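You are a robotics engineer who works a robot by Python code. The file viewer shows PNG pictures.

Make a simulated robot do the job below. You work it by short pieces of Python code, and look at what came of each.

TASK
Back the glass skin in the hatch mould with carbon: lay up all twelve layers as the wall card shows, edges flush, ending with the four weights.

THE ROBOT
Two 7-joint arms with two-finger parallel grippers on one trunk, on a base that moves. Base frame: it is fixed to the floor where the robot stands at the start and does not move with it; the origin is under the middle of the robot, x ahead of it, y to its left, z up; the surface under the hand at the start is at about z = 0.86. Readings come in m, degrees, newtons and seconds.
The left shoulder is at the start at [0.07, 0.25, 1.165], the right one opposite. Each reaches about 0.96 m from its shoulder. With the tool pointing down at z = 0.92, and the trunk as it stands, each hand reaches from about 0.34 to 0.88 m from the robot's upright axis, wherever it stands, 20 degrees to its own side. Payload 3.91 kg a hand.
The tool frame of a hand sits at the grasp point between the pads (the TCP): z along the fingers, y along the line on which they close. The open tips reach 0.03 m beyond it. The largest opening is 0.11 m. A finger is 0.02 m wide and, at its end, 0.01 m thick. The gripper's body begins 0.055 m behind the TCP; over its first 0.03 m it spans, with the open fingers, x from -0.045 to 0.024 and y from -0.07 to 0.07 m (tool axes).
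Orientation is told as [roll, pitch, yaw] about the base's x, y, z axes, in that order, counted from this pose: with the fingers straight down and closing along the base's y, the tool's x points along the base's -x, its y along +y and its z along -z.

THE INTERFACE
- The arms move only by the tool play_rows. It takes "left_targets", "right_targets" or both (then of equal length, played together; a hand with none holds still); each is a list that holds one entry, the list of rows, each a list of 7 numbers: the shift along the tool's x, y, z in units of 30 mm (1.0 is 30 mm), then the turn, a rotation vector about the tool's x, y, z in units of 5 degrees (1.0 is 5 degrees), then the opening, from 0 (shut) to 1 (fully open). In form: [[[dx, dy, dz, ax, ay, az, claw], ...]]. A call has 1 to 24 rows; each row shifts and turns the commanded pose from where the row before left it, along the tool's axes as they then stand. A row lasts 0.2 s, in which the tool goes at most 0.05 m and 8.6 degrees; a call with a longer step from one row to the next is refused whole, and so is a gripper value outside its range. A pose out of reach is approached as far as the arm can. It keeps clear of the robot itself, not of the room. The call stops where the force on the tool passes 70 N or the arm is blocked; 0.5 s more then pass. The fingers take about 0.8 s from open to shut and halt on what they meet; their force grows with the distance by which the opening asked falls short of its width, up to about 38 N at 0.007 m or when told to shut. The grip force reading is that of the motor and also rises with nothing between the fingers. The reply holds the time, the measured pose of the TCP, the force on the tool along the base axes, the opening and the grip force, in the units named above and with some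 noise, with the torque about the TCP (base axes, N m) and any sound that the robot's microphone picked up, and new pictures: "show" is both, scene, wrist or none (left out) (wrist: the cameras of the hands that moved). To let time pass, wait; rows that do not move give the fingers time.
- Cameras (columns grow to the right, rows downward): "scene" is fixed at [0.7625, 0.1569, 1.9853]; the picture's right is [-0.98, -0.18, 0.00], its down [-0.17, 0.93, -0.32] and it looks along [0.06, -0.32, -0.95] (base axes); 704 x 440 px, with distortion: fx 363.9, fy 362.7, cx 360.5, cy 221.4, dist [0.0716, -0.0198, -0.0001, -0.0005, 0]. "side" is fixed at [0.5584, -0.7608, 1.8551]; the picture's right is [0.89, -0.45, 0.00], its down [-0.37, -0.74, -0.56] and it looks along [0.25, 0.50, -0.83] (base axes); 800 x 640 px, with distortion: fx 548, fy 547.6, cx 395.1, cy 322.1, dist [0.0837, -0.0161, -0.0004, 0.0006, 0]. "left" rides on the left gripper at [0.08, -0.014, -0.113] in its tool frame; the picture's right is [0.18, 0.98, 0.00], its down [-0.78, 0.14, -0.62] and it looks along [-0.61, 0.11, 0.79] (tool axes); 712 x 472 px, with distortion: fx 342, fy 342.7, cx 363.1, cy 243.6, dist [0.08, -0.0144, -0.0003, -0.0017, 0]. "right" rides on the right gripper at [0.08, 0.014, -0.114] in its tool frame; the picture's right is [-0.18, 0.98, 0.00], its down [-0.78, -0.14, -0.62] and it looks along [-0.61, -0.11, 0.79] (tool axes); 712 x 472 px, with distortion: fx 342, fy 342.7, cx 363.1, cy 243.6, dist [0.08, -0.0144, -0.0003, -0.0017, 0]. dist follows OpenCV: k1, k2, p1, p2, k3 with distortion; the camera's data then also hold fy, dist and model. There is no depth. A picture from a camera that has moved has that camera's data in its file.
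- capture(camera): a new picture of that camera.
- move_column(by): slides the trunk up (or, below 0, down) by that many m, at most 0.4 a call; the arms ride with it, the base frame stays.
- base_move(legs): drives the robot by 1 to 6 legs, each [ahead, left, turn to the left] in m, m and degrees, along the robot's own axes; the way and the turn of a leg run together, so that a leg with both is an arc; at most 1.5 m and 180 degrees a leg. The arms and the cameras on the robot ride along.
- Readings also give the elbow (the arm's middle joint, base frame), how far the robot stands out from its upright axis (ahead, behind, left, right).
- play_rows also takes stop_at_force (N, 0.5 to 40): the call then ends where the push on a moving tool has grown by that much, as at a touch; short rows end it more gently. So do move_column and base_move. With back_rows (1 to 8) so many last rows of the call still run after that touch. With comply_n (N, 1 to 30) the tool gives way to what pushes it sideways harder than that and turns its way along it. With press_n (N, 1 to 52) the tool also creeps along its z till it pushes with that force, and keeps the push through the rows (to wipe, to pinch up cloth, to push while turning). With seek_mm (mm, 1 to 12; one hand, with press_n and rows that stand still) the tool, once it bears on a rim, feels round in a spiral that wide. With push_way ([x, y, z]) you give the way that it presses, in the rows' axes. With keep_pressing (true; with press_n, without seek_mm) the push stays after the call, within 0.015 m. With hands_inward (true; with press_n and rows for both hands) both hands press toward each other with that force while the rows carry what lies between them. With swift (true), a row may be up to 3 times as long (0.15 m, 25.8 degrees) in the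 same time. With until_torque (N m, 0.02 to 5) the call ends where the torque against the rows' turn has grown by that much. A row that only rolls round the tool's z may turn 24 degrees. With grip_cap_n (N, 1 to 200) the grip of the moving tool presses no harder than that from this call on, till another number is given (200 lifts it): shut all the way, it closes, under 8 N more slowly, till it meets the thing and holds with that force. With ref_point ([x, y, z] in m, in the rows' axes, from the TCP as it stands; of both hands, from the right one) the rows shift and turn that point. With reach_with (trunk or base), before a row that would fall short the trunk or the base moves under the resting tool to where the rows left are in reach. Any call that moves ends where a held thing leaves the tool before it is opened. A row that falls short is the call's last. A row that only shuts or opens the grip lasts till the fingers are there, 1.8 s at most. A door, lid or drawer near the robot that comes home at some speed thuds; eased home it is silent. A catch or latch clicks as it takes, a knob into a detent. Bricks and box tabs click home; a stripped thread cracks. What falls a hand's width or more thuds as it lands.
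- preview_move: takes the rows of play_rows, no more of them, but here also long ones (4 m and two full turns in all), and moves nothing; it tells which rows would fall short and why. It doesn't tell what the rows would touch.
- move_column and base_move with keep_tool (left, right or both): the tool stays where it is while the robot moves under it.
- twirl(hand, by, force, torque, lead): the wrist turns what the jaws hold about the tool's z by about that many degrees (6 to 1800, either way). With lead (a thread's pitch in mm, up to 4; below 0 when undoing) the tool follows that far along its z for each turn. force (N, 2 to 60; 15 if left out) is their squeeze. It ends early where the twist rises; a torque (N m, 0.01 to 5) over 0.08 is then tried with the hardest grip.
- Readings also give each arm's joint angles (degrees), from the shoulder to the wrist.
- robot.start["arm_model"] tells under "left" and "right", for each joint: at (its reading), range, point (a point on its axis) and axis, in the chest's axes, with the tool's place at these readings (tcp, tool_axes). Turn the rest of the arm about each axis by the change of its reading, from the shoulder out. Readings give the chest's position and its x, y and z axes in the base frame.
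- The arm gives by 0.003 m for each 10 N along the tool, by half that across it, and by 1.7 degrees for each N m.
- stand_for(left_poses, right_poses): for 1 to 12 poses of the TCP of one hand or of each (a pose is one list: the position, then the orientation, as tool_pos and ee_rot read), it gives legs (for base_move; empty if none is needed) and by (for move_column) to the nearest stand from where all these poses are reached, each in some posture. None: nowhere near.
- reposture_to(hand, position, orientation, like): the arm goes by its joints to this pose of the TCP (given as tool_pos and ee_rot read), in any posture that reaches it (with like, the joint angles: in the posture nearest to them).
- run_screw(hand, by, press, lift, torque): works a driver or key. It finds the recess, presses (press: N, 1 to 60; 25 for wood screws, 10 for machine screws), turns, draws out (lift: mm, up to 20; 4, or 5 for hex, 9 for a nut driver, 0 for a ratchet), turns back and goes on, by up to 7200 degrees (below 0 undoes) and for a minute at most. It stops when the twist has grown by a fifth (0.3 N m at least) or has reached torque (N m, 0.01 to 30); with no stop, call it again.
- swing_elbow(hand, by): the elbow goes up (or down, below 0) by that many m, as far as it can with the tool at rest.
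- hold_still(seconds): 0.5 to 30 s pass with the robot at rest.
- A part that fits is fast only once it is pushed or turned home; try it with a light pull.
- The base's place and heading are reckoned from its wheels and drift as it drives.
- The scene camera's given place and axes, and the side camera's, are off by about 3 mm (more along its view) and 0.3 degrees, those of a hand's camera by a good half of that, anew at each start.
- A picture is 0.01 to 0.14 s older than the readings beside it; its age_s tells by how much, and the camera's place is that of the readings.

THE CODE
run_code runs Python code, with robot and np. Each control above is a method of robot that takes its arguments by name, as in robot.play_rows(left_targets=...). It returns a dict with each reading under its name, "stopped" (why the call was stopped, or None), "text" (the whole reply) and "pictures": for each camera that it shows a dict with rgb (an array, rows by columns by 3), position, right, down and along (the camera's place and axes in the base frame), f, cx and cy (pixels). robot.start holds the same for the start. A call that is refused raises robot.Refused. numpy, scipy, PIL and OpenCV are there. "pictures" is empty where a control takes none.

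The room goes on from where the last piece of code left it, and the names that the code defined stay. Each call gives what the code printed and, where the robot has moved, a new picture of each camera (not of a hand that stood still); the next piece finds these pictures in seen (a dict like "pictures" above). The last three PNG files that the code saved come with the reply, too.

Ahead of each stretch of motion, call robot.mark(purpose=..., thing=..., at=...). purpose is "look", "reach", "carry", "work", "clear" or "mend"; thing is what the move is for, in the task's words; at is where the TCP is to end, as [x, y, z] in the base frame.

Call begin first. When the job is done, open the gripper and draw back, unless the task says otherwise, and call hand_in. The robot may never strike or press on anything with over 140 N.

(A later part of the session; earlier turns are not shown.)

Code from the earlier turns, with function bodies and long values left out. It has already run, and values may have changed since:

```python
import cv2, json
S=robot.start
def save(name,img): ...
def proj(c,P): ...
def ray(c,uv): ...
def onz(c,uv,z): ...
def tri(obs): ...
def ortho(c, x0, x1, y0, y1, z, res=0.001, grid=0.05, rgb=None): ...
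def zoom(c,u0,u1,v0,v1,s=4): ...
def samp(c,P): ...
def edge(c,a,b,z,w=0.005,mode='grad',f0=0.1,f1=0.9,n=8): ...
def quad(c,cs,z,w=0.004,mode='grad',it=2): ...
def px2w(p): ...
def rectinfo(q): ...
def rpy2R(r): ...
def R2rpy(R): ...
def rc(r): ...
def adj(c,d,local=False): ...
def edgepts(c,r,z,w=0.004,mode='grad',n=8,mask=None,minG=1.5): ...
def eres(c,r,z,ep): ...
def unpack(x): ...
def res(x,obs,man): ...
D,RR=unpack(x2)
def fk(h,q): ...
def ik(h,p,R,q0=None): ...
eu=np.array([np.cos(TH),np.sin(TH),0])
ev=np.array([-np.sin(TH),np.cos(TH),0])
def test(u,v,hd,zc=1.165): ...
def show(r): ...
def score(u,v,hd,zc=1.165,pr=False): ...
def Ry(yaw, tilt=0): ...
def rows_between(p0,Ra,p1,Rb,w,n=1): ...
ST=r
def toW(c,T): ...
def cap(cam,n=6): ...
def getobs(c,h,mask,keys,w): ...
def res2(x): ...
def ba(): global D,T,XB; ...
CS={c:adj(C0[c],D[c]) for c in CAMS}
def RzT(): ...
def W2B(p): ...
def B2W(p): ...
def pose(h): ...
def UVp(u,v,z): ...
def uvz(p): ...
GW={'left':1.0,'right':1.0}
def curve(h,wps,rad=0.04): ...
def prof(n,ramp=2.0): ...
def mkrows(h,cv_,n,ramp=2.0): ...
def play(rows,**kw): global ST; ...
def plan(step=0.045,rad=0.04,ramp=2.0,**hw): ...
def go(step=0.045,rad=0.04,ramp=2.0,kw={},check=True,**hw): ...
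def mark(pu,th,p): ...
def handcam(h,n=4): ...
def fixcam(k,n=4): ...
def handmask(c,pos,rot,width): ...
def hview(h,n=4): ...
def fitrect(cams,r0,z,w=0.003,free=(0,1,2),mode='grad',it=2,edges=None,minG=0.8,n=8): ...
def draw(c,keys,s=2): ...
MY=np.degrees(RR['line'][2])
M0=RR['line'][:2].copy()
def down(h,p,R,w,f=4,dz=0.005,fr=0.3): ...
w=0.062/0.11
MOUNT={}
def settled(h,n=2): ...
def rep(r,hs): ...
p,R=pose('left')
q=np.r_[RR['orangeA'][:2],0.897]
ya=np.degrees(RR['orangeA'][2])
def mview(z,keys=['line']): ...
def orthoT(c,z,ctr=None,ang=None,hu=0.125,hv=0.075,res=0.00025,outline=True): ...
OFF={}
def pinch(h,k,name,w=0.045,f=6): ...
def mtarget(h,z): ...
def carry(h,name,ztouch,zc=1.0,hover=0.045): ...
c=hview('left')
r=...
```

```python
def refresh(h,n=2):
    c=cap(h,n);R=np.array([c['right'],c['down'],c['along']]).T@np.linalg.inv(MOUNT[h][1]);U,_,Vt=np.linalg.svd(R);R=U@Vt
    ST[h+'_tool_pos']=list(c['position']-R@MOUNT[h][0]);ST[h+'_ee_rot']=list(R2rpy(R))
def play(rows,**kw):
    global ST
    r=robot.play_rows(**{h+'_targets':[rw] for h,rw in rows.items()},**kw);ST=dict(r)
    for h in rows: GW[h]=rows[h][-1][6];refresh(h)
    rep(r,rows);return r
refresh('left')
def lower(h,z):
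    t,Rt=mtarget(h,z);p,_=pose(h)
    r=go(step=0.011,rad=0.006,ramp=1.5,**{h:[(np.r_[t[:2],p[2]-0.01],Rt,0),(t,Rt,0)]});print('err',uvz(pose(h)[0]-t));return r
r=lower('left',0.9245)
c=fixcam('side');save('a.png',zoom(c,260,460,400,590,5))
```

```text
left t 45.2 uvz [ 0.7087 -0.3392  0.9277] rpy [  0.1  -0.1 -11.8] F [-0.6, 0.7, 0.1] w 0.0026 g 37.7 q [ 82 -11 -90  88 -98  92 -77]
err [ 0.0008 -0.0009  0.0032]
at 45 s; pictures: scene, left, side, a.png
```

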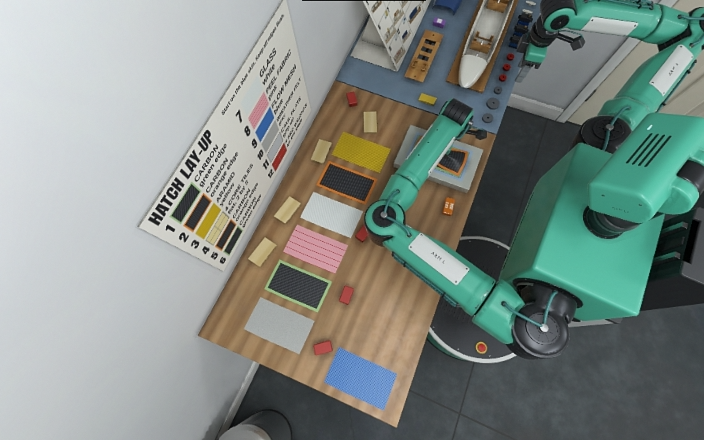

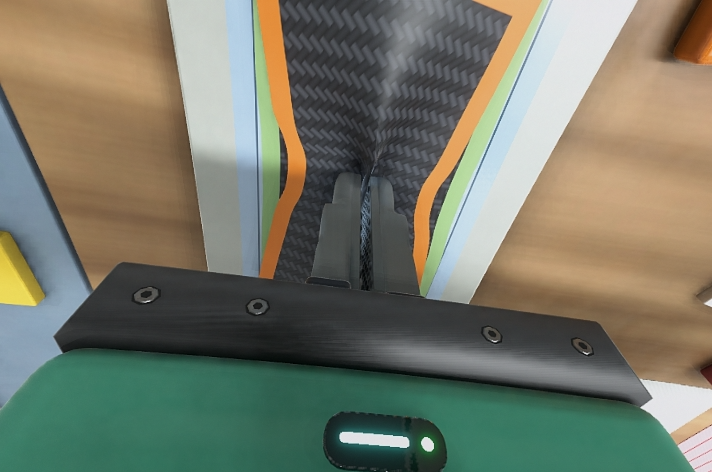

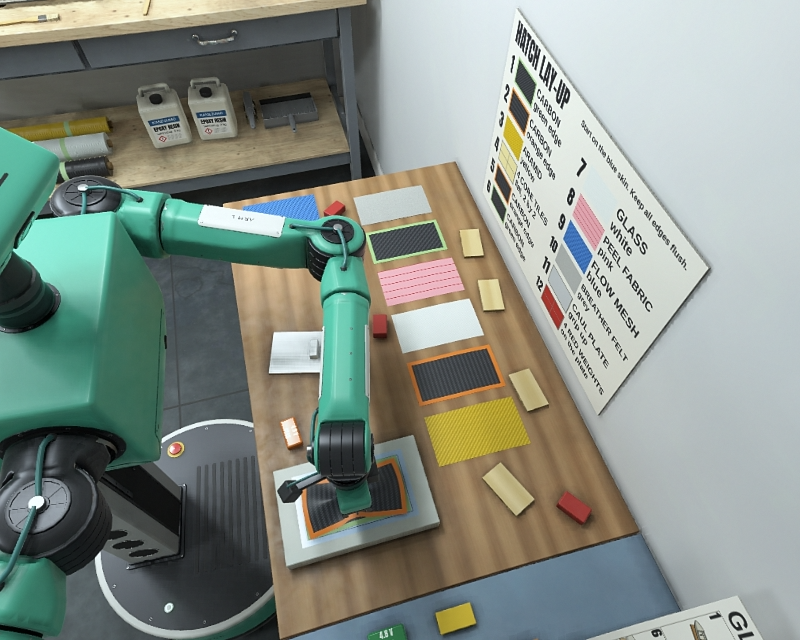

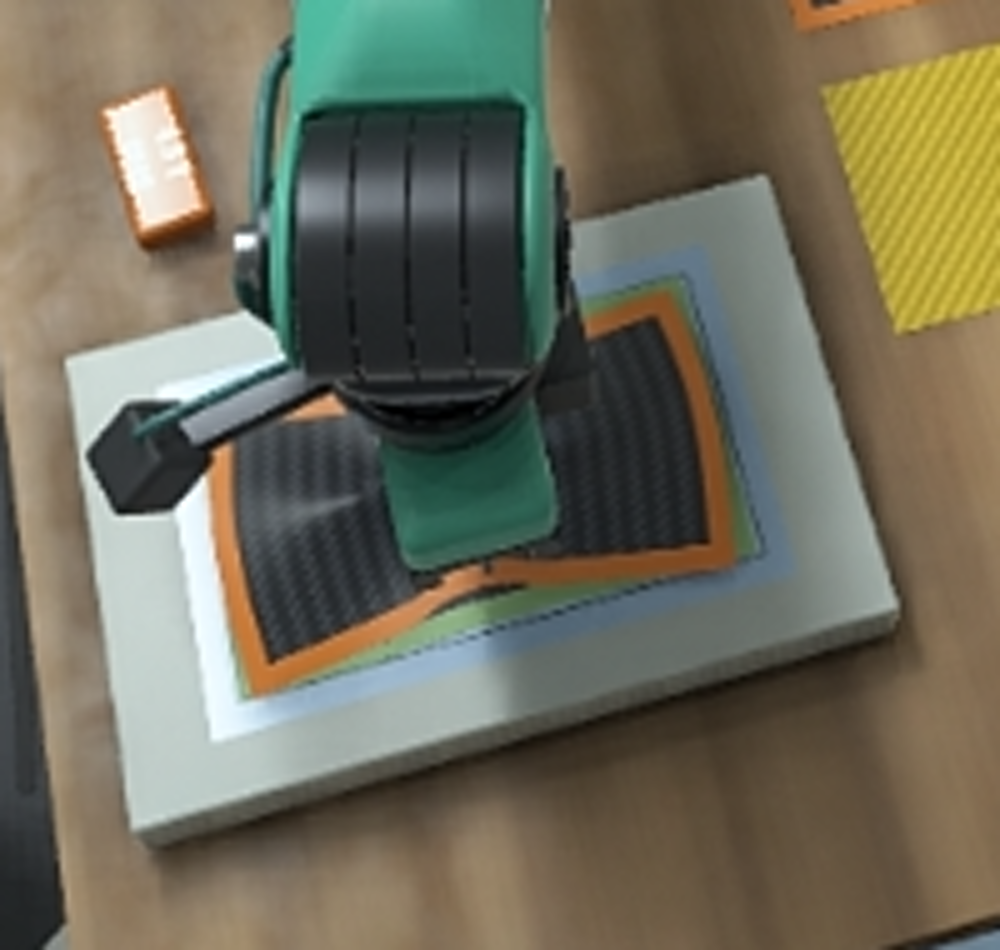

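```python
def spread(h,name,shift=np.zeros(3),w=0.054,f=5,n=6):
    p,R=pose(h);d=R.T@shift/0.03;mark('work',name,p+shift)
    return play({h:[[float(d[0]),float(d[1]),0,0,0,0,0]]+[[0,0,0,0,0,0,0]]*(n-1)+[[0,0,0,0,0,0,w/0.11]]},press_n=f)
r=spread('left','carbon ply with orange edge',0.0015*ev)
c=fixcam('side');save('a.png',zoom(c,260,460,400,590,5))
```

```text
left t 47.3 uvz [ 0.7093 -0.3368  0.924 ] rpy [ -0.1   0.  -11.9] F [0.0, 0.5, 1.9] w 0.0542 g 0.0 q [ 82 -11 -90  89 -98  91 -77]
at 47 s; pictures: scene, left, side, a.png
```

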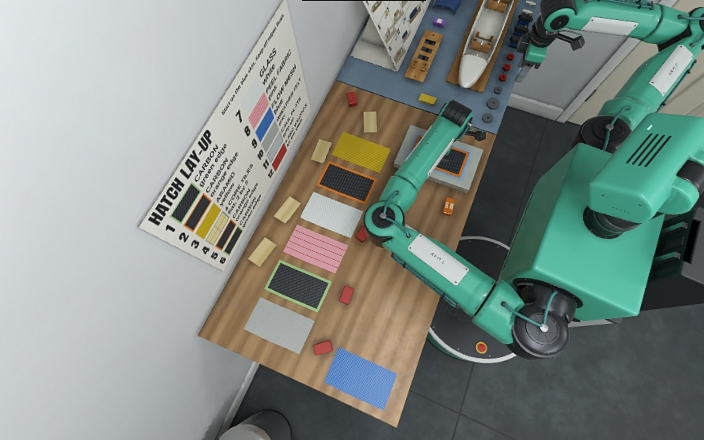

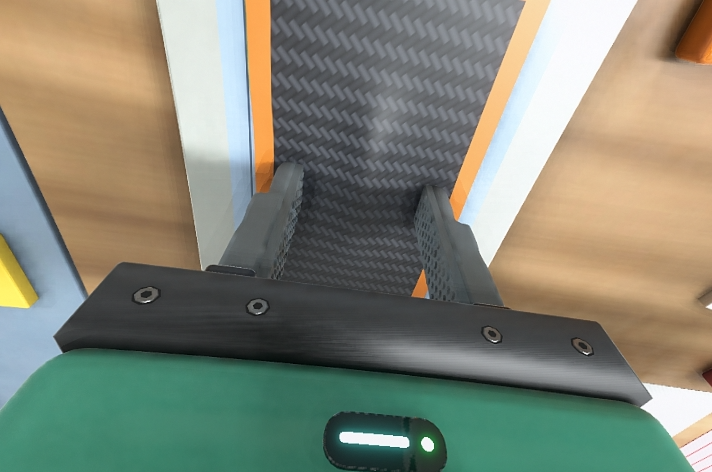

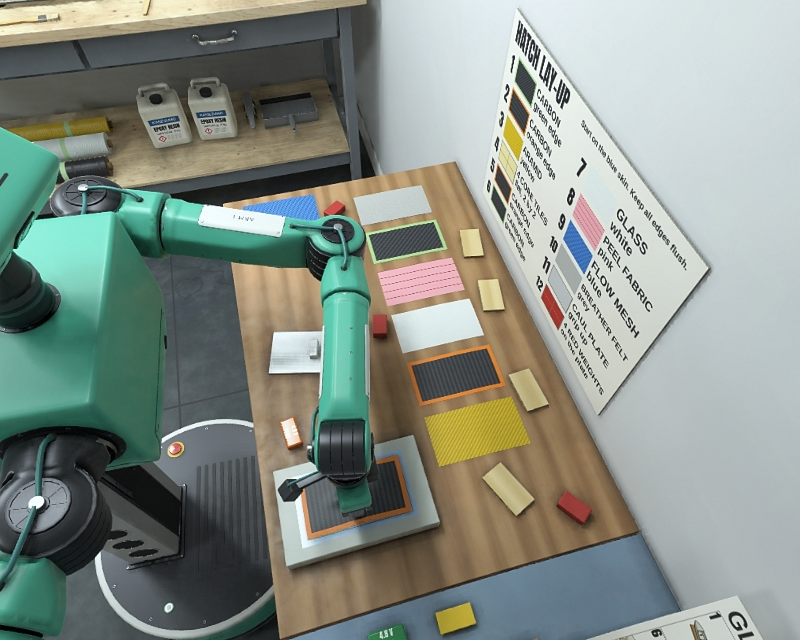

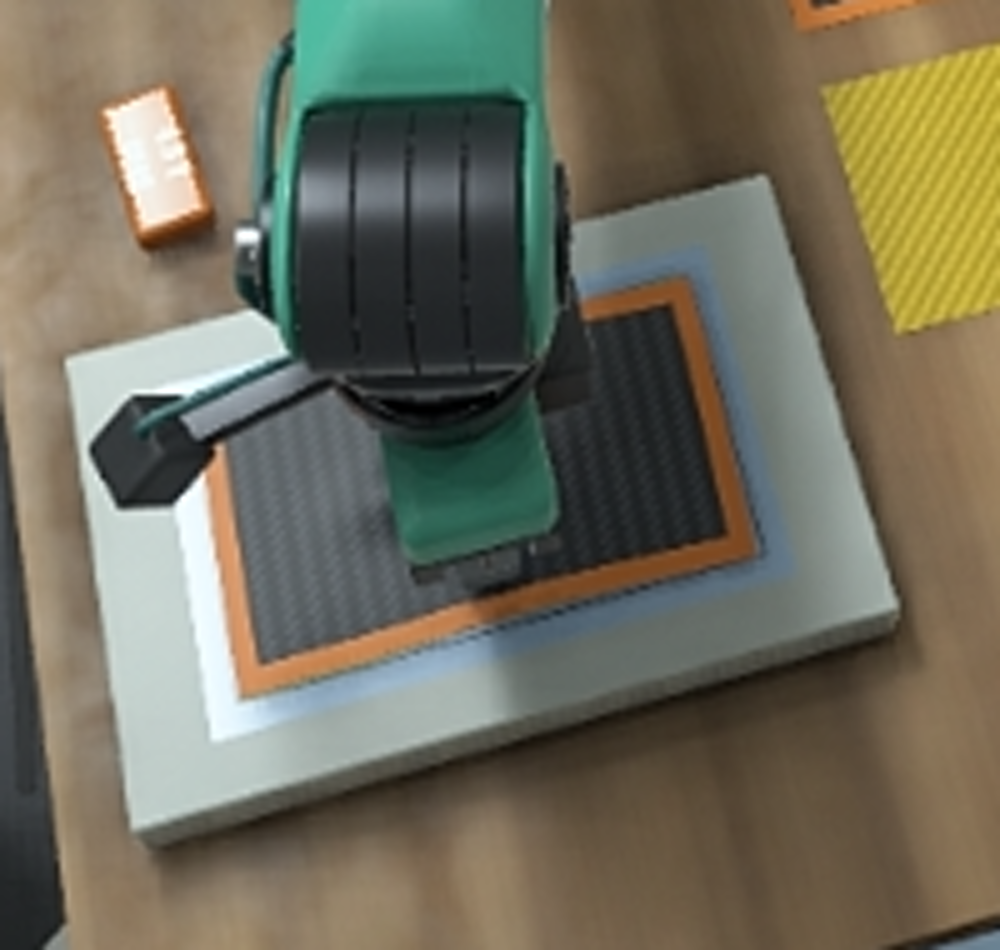

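```python
for k in ['T1','T2','T3','T4']:
    r_,e,n=fitrect([CS['side'],CS['scene']],RR[k],0.8685,free=(0,1,2,3,4,5),n=5);RR[k]=r_;print(k,show(r_),uvz(r_[:2]))
def tilepose(k,tilt,dz=0.0,back=0.0):
    r_=RR[k];yaw=np.degrees(r_[2])-90;R=Ry(yaw,tilt);f=np.array([np.cos(np.radians(yaw)),np.sin(np.radians(yaw)),0])
    tip=np.r_[r_[:2],0.8620+0.008*np.sin(np.radians(tilt))+dz]-back*f
    return tip-0.03*R[:,2],R
p,R=pose('left');tp,tR=tilepose('T2',10)
q=np.r_[RR['yellow'][:2],0.896];ya=np.degrees(RR['yellow'][2]);refresh('right');pr,Rr_=pose('right')
mark('reach','yellow aramid ply',q)
r=go(rad=0.03,left=[(p+[0,0,0.06],R,0.054),(UVp(0.85,-0.05,1.02),Ry(-17,5),0.08),(tp-0.075*tR[:,2],tR,0.102)],
     right=[(UVp(0.80,-0.52,1.05),Ry(-10),0.045),(q+[0,0,0.07],Ry(ya),0.045),(q,Ry(ya),0.045)])
print('target',uvz(q))
c=hview('right');print(*[show(a) if i==0 else a for i,a in enumerate(fitrect([c],RR['yellow'],RR['yellow'][5],0.004))],show(RR['yellow']))
save('a.png',draw(c,['yellow','orangeB','T3','T4']))
a,b=mview(0.894)
```

```text
T1 c=(1.1172,-0.0556) ang=67.2 L=0.0837 W=0.0461 z=0.8689 [1.1037 0.1817 0.    ]
T2 c=(1.0760,-0.2066) ang=67.1 L=0.0837 W=0.0467 z=0.8686 [1.0953 0.0255 0.    ]
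T3 c=(1.0157,-0.4378) ang=82.4 L=0.0839 W=0.0464 z=0.8687 [ 1.0853 -0.2133  0.    ]
T4 c=(0.8714,-0.5833) ang=101.8 L=0.0831 W=0.0454 z=0.8689 [ 0.975 -0.386  0.   ]
left t 52.2 uvz [1.0751 0.0287 0.9708] rpy [  0.3 -10.1 -22.8] F [0.3, 0.0, -1.0] w 0.1015 g 0.0 q [  86   26  -84   69 -101   85 -145]
right t 52.2 uvz [ 0.9616 -0.265   0.8969] rpy [  0.   0. -12.] F [-0.4, -0.1, 0.6] w 0.0449 g 0.2 q [ 73  26 -74  82  73 -96  49]
target [ 0.9597 -0.2666  0.896 ]
c=(0.8817,-0.4632) ang=-11.6 L=0.1801 W=0.0995 z=0.8628 0.09 [[0, 4, 0, 3]] c=(0.8817,-0.4634) ang=-12.3 L=0.1801 W=0.0995 z=0.8628
at 52 s; pictures: scene, right, left, side, a.png, m.png
```

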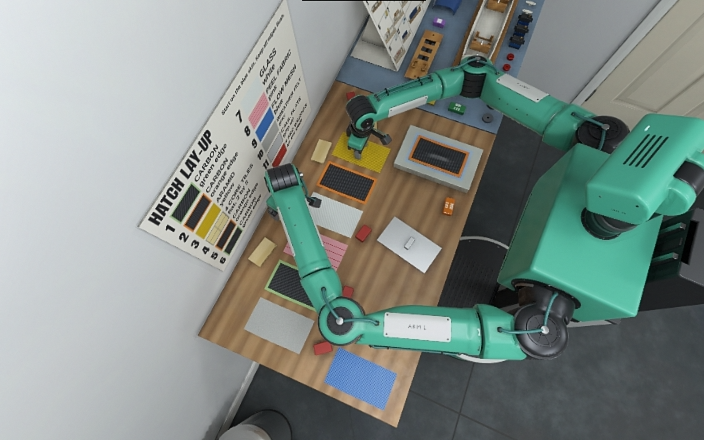

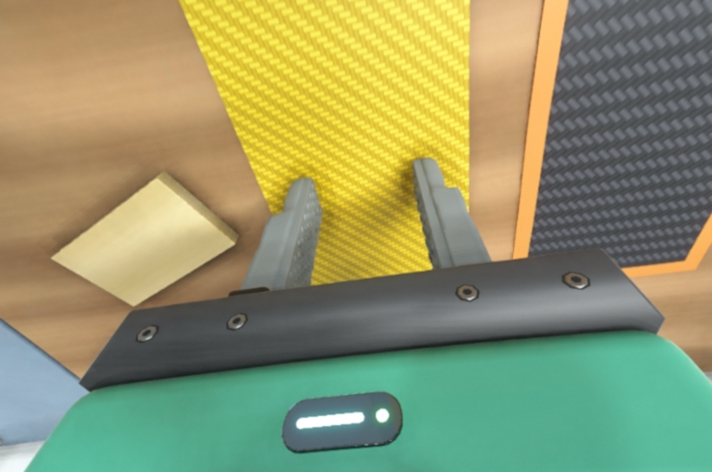

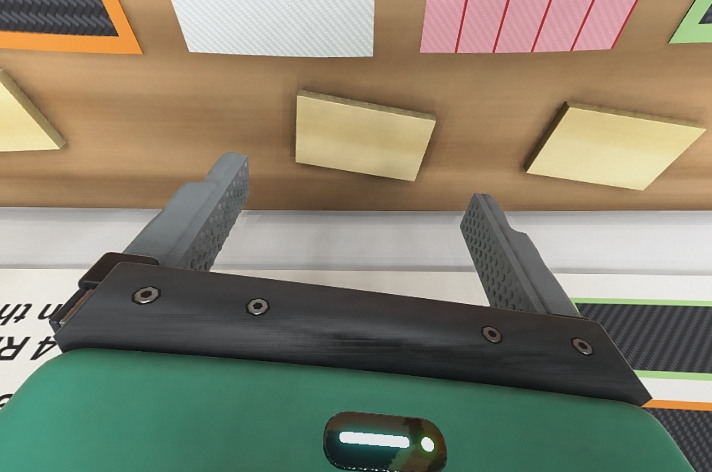

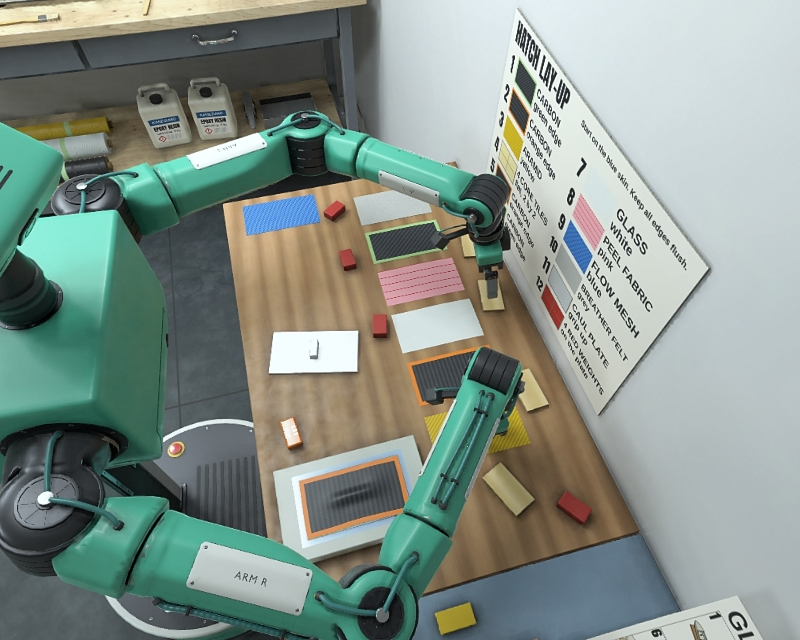

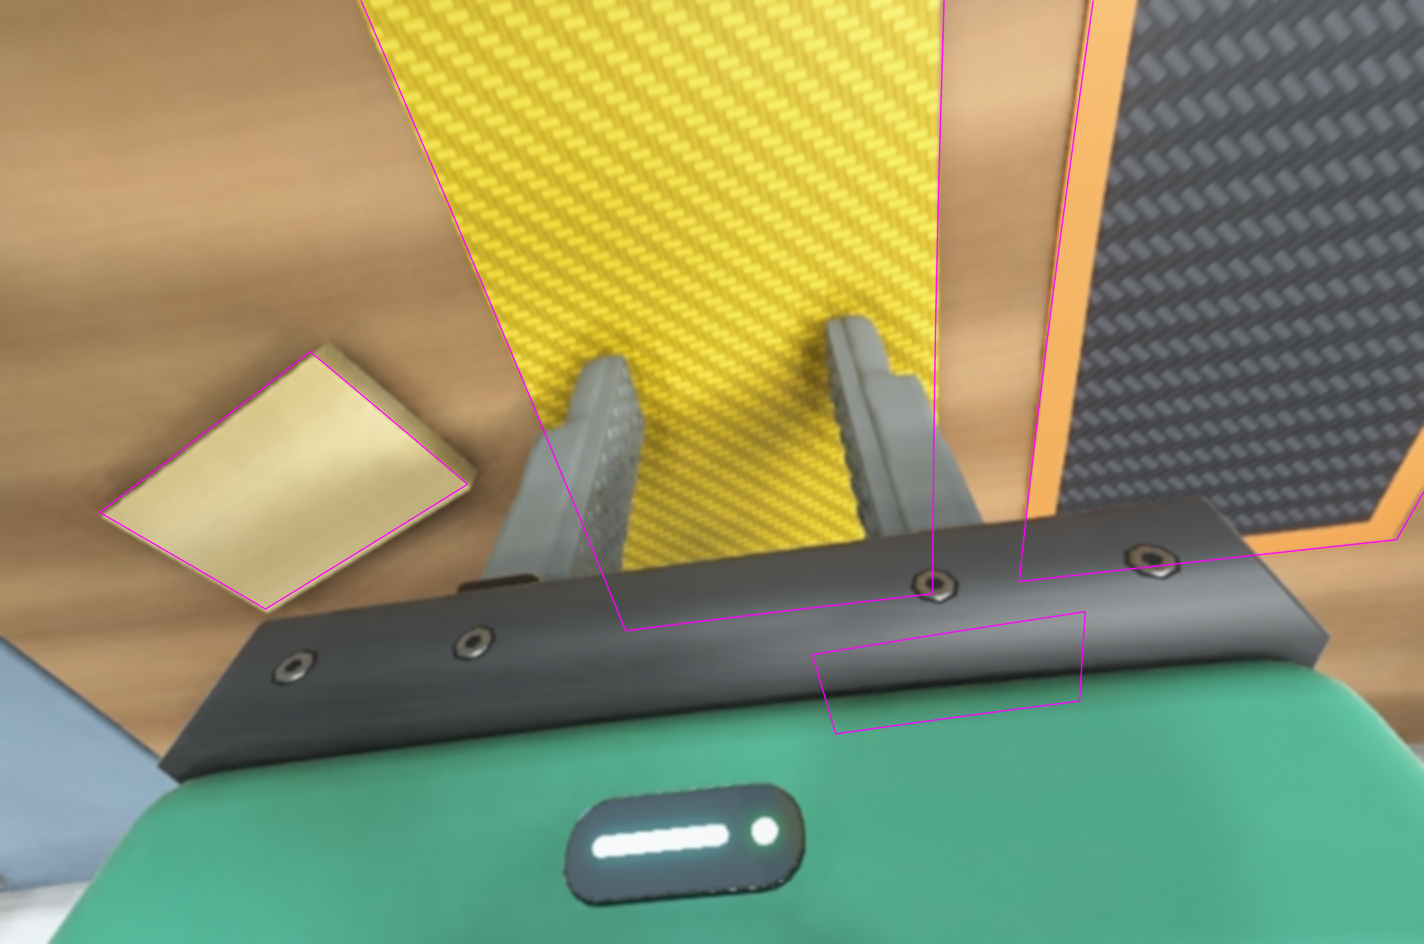

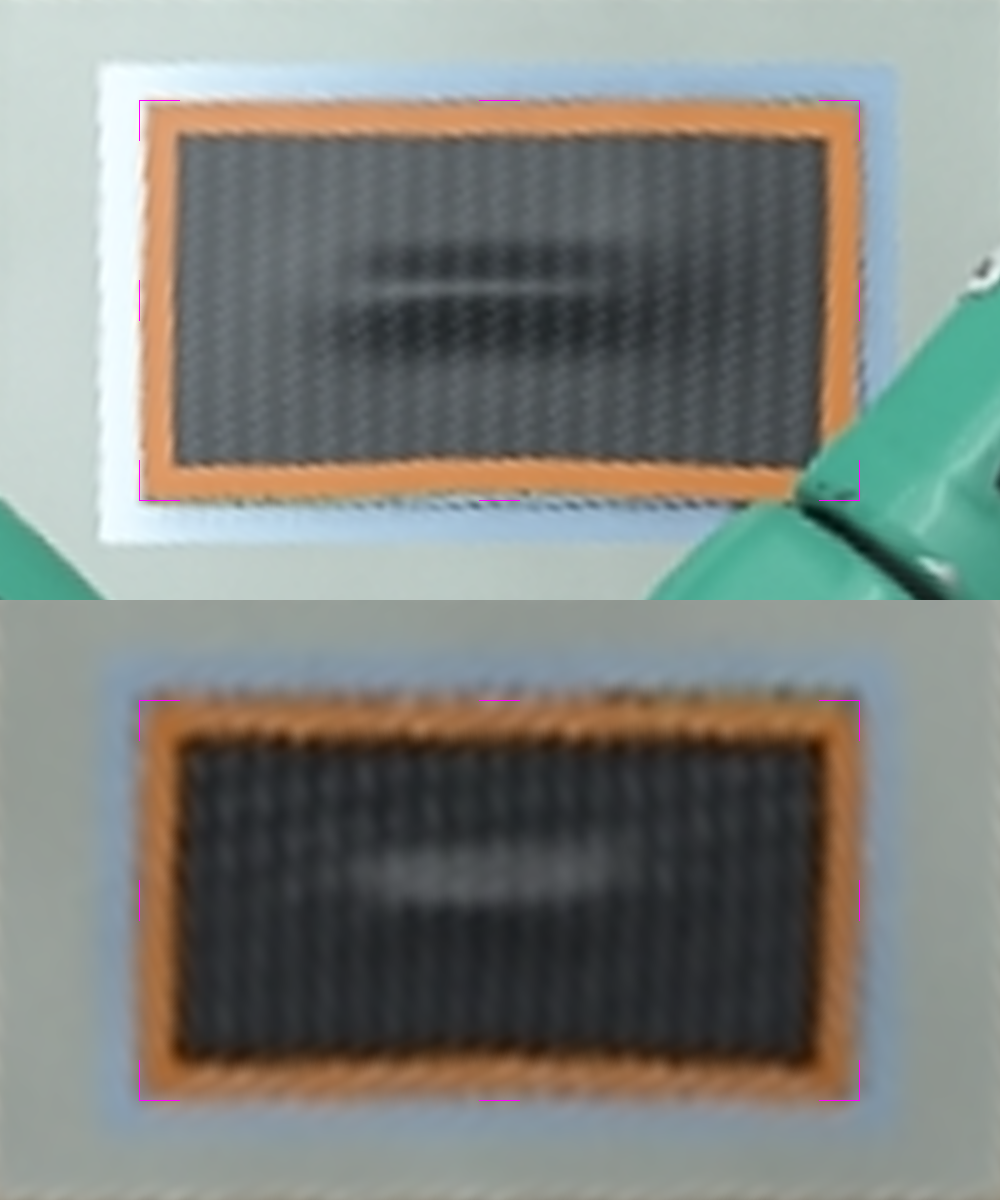

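```python
cL=hview('left',6)
for k in ['T1','T2']:
    r_,e,n=fitrect([cL],RR[k],0.8685,0.003,n=5);print(k,show(r_),e,n,uvz(r_[:2]))
save('b.png',draw(cL,['T1','T2','T3','white','pink']))
r=pinch('right','yellow','yellow aramid ply')
if 0.0015<r['right_width']<0.006:
    r=carry('right','yellow aramid ply',0.9255);print(uvz(mtarget('right',0)[0]))
    c=hview('right');save('a.png',draw(c,['line']))
```

```text
T1 c=(1.1204,-0.0546) ang=67.0 L=0.0837 W=0.0461 z=0.8685 0.1 [[5, 5, 5, 5]] [1.1066 0.1834 0.    ]
T2 c=(1.0785,-0.2074) ang=67.1 L=0.0837 W=0.0467 z=0.8685 0.21 [[5, 5, 5, 5]] [1.098  0.0252 0.    ]
right t 54.7 uvz [ 0.9617 -0.2642  0.8923] rpy [ -0.   -0.1 -12.2] F [-0.7, 0.0, 5.7] w 0.0025 g 38.4 q [ 72  26 -74  81  73 -95  49]
offset [0.002  0.0024 0.1318]
right t 57.1 uvz [ 0.7072 -0.3345  0.9658] rpy [ -0.2   0.1 -11.7] F [-0.3, -0.5, -0.1] w 0.0025 g 39.1 q [ 76  55 -75 133  86 -98  73]
[ 0.7099 -0.3343  0.    ]
at 57 s; pictures: scene, right, side, b.png, a.png
```

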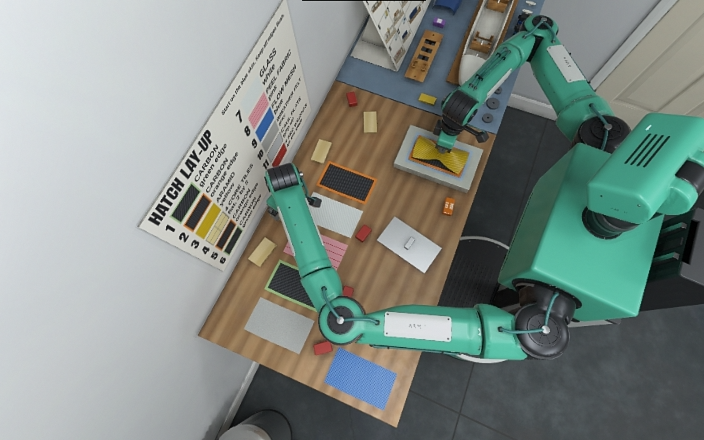

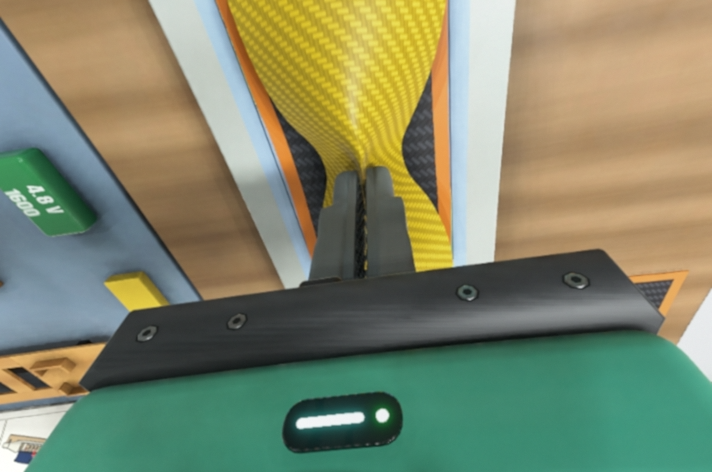

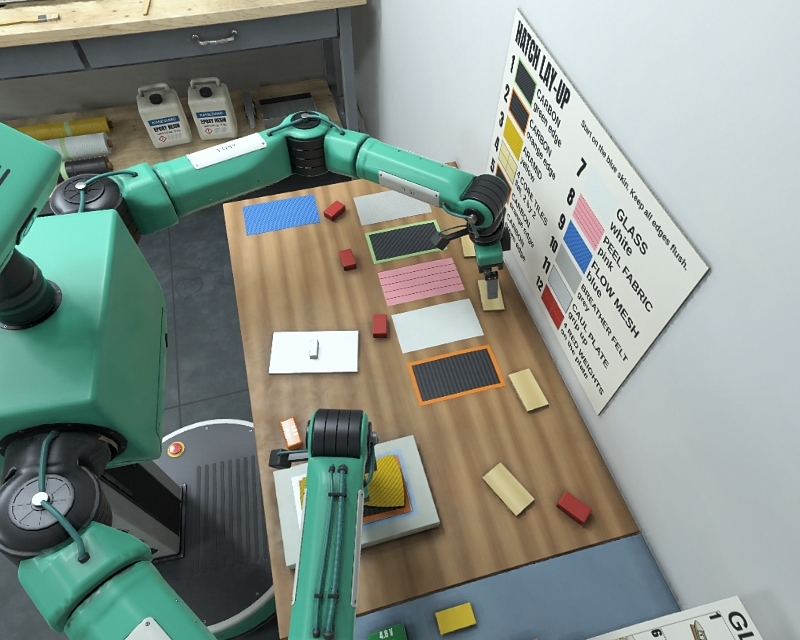

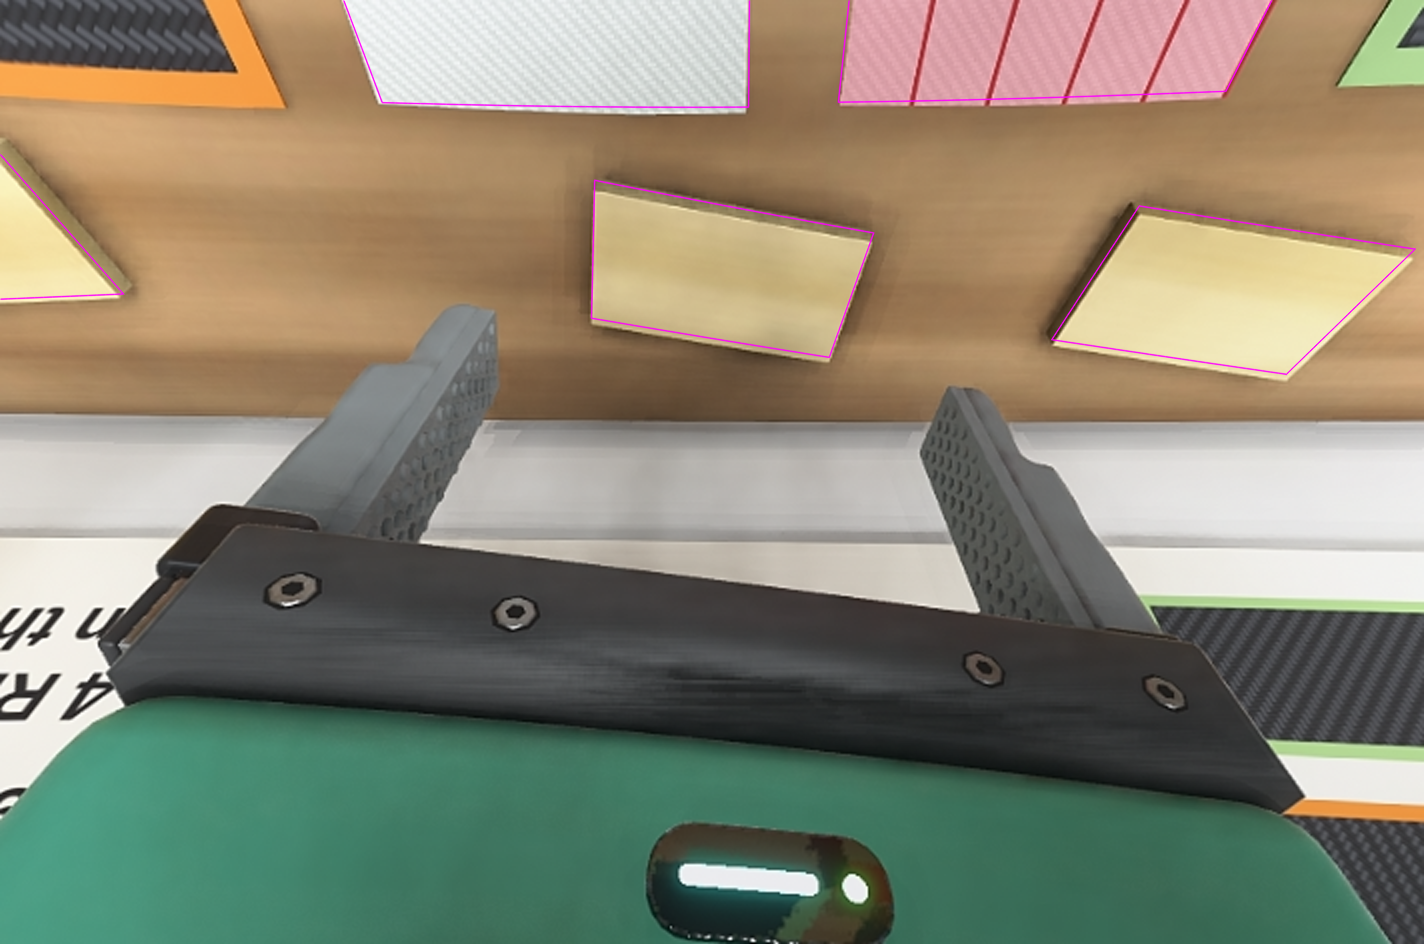

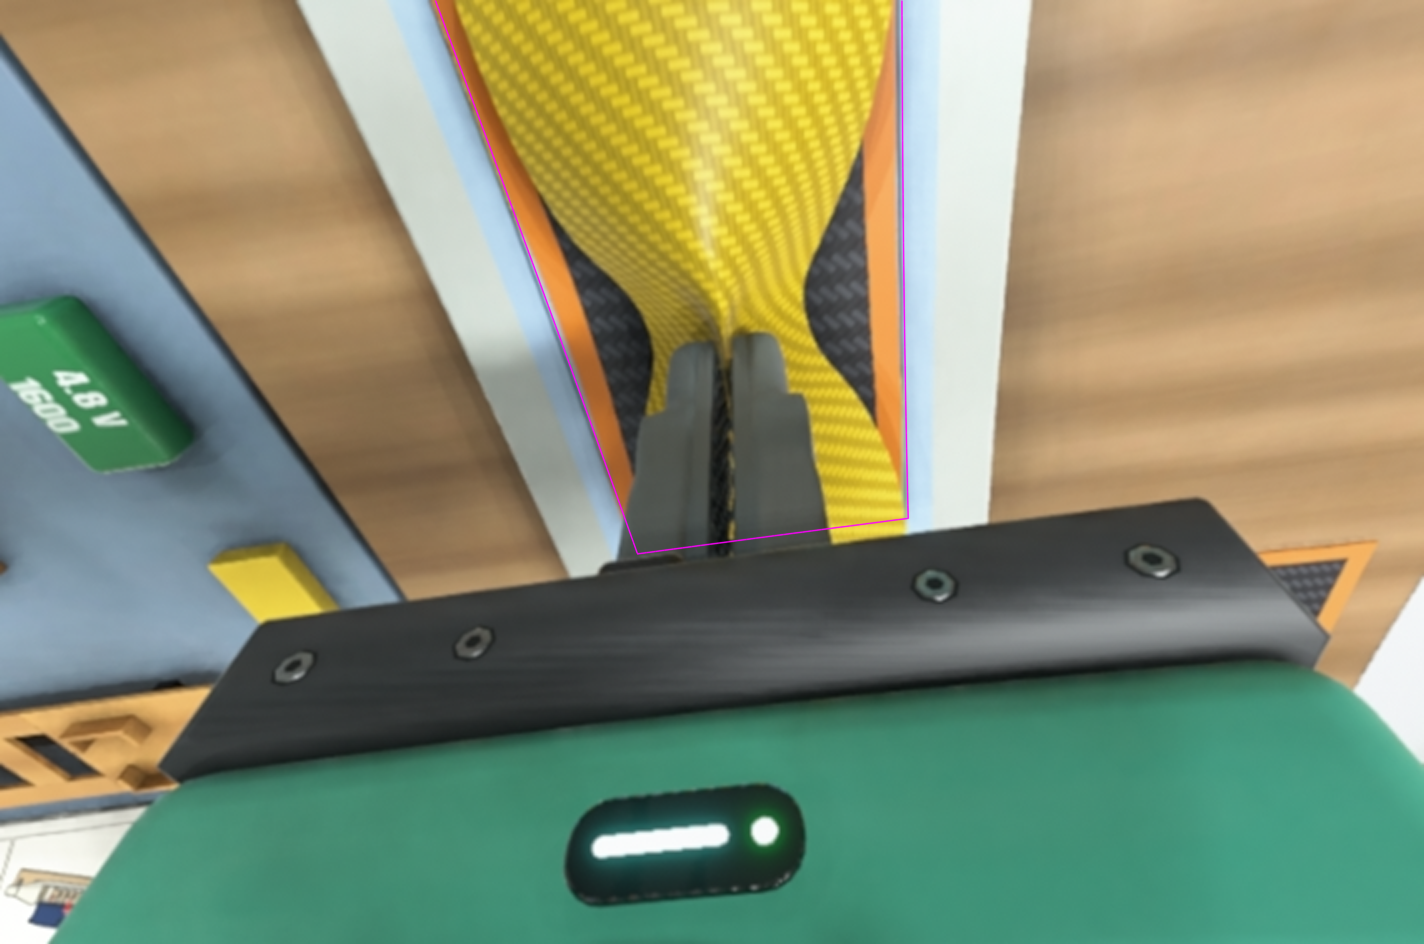

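```python
def spread(h,name,w1=0.040,w2=0.060,f=5,n=5,z=0.9):
    p,R=pose(h);t,_=mtarget(h,p[2]);shift=t-p
    d=R.T@shift/0.03;mark('work',name,t)
    rows=[[float(d[0]),float(d[1]),0,0,0,0,0]]+[[0,0,0,0,0,0,0]]*(n-1)+[[0,0,0,0,0,0,w1/0.11]]
    if w2: rows+=[[0,0,0,0,0,0,w1/0.11]]*2+[[0,0,0,0,0,0,w2/0.11]]
    return play({h:rows},press_n=f)
r=lower('right',0.927)
save('b.png',cap('right',1)['rgb'])
r=spread('right','yellow aramid ply',f=6)
c=hview('right');save('a.png',draw(c,['line']))
```

```text
right t 58.6 uvz [ 0.7105 -0.3348  0.9287] rpy [ -0.1  -0.  -11.6] F [0.6, 0.3, 0.2] w 0.0025 g 37.9 q [ 72  55 -77 132  80 -95  72]
err [ 0.0005 -0.0005  0.0017]
right t 61.1 uvz [ 0.7104 -0.3329  0.9246] rpy [  0.2   0.1 -11.6] F [-0.9, 2.4, 4.6] w 0.0596 g 0.1 q [ 71  55 -78 132  80 -94  71]
at 61 s; pictures: scene, right, side, b.png, a.png
```

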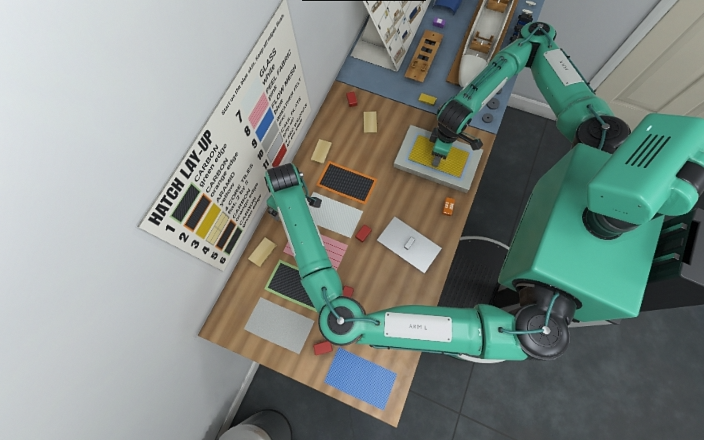

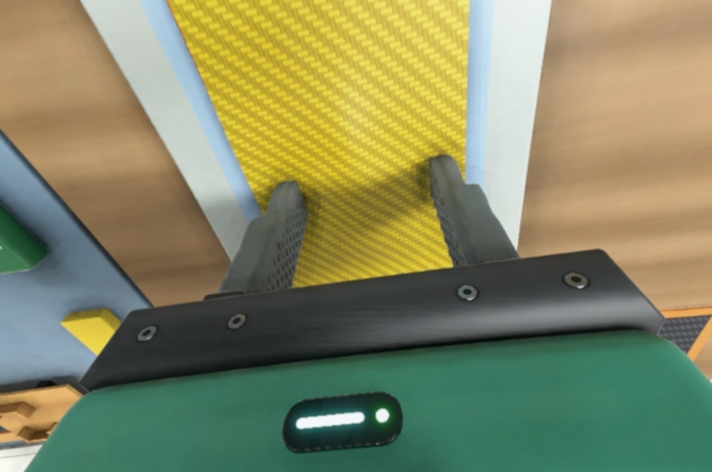

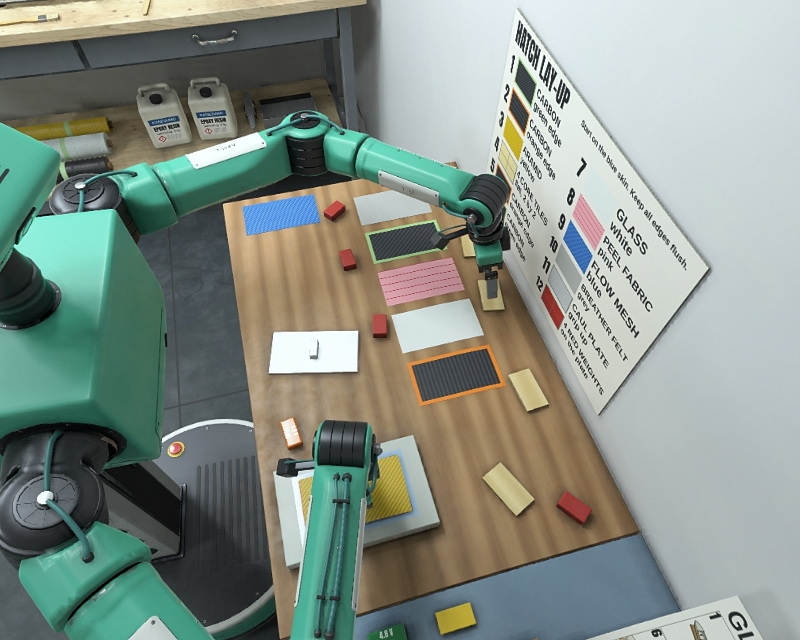

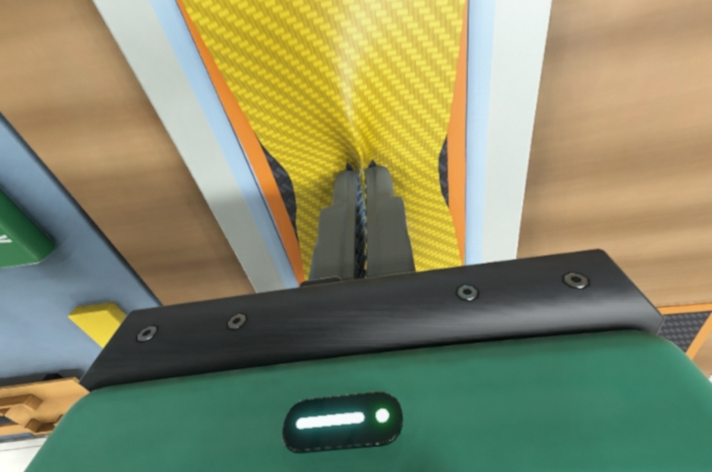

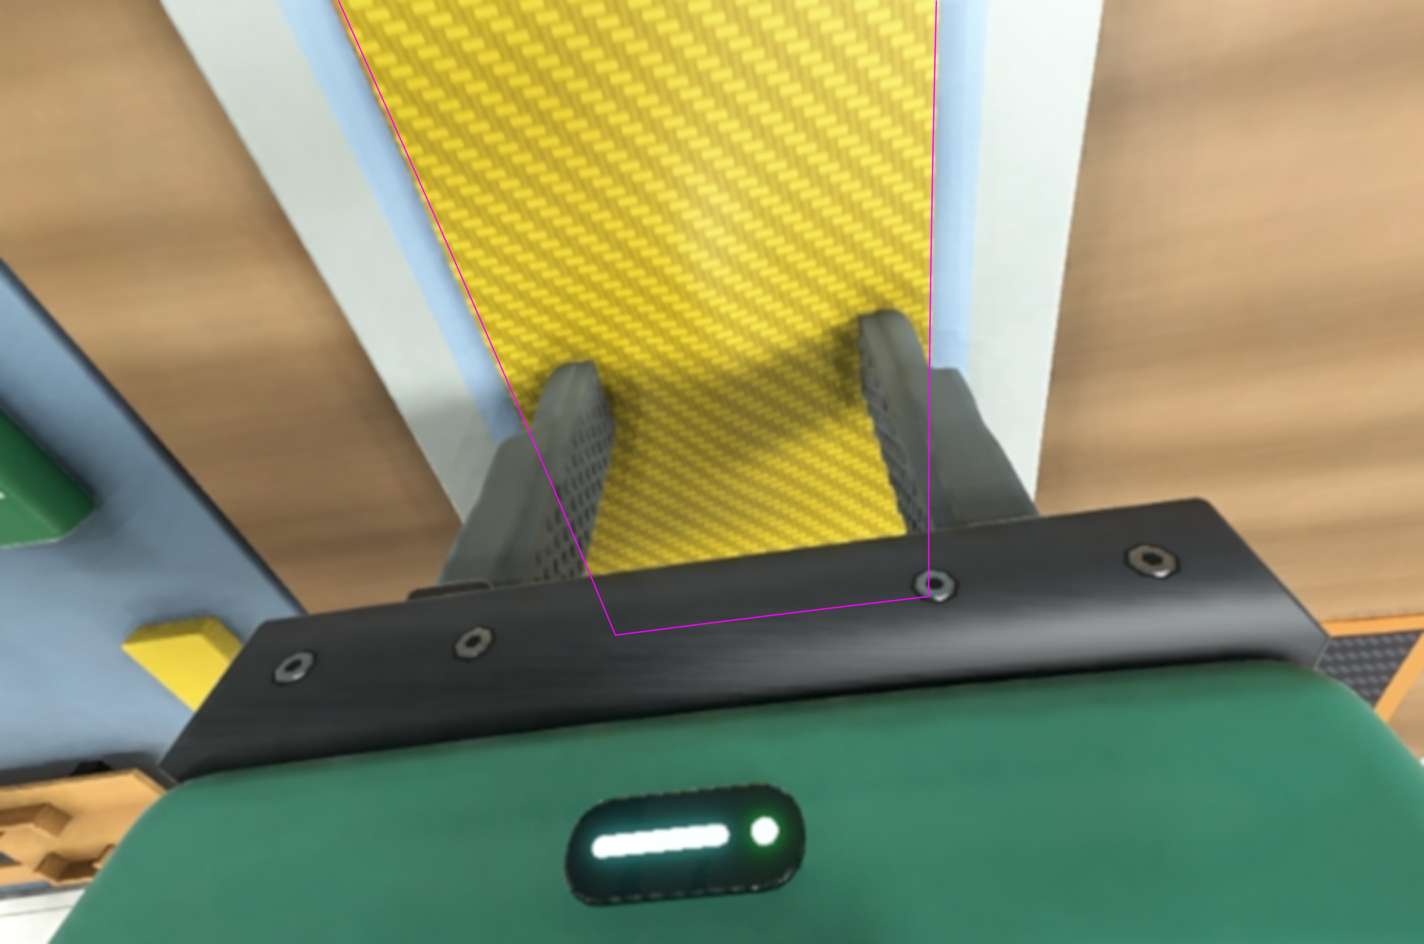

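```python
p,R=pose('right');tp,tR=tilepose('T4',0)
mark('reach','core tile',tp)
r=go(rad=0.025,right=[(p+[0,0,0.05],R,0.060),(tp+[0,0,0.085]-0.03*eu,tR,0.102),(tp+[0,0,0.035],tR,0.102)])
c=hview('right');r_,e,n=fitrect([c],RR['T4'],0.8685,0.003,n=5,free=(0,1,2));print(show(r_),e,n,show(RR['T4']))
save('a.png',draw(c,['T4',r_]))
a,b=mview(0.895)
```

```text
right t 63.6 uvz [ 0.9746 -0.3892  0.9256] rpy [ 0.1 -0.  11.6] F [-0.2, -0.8, 0.5] w 0.1015 g 0.1 q [ 78  38 -76  80  79 -94  14]
c=(0.8722,-0.5844) ang=101.7 L=0.0831 W=0.0454 z=0.8685 0.35 [[5, 5, 5, 5]] c=(0.8714,-0.5833) ang=101.8 L=0.0831 W=0.0454 z=0.8689
at 64 s; pictures: scene, right, side, a.png, m.png
```

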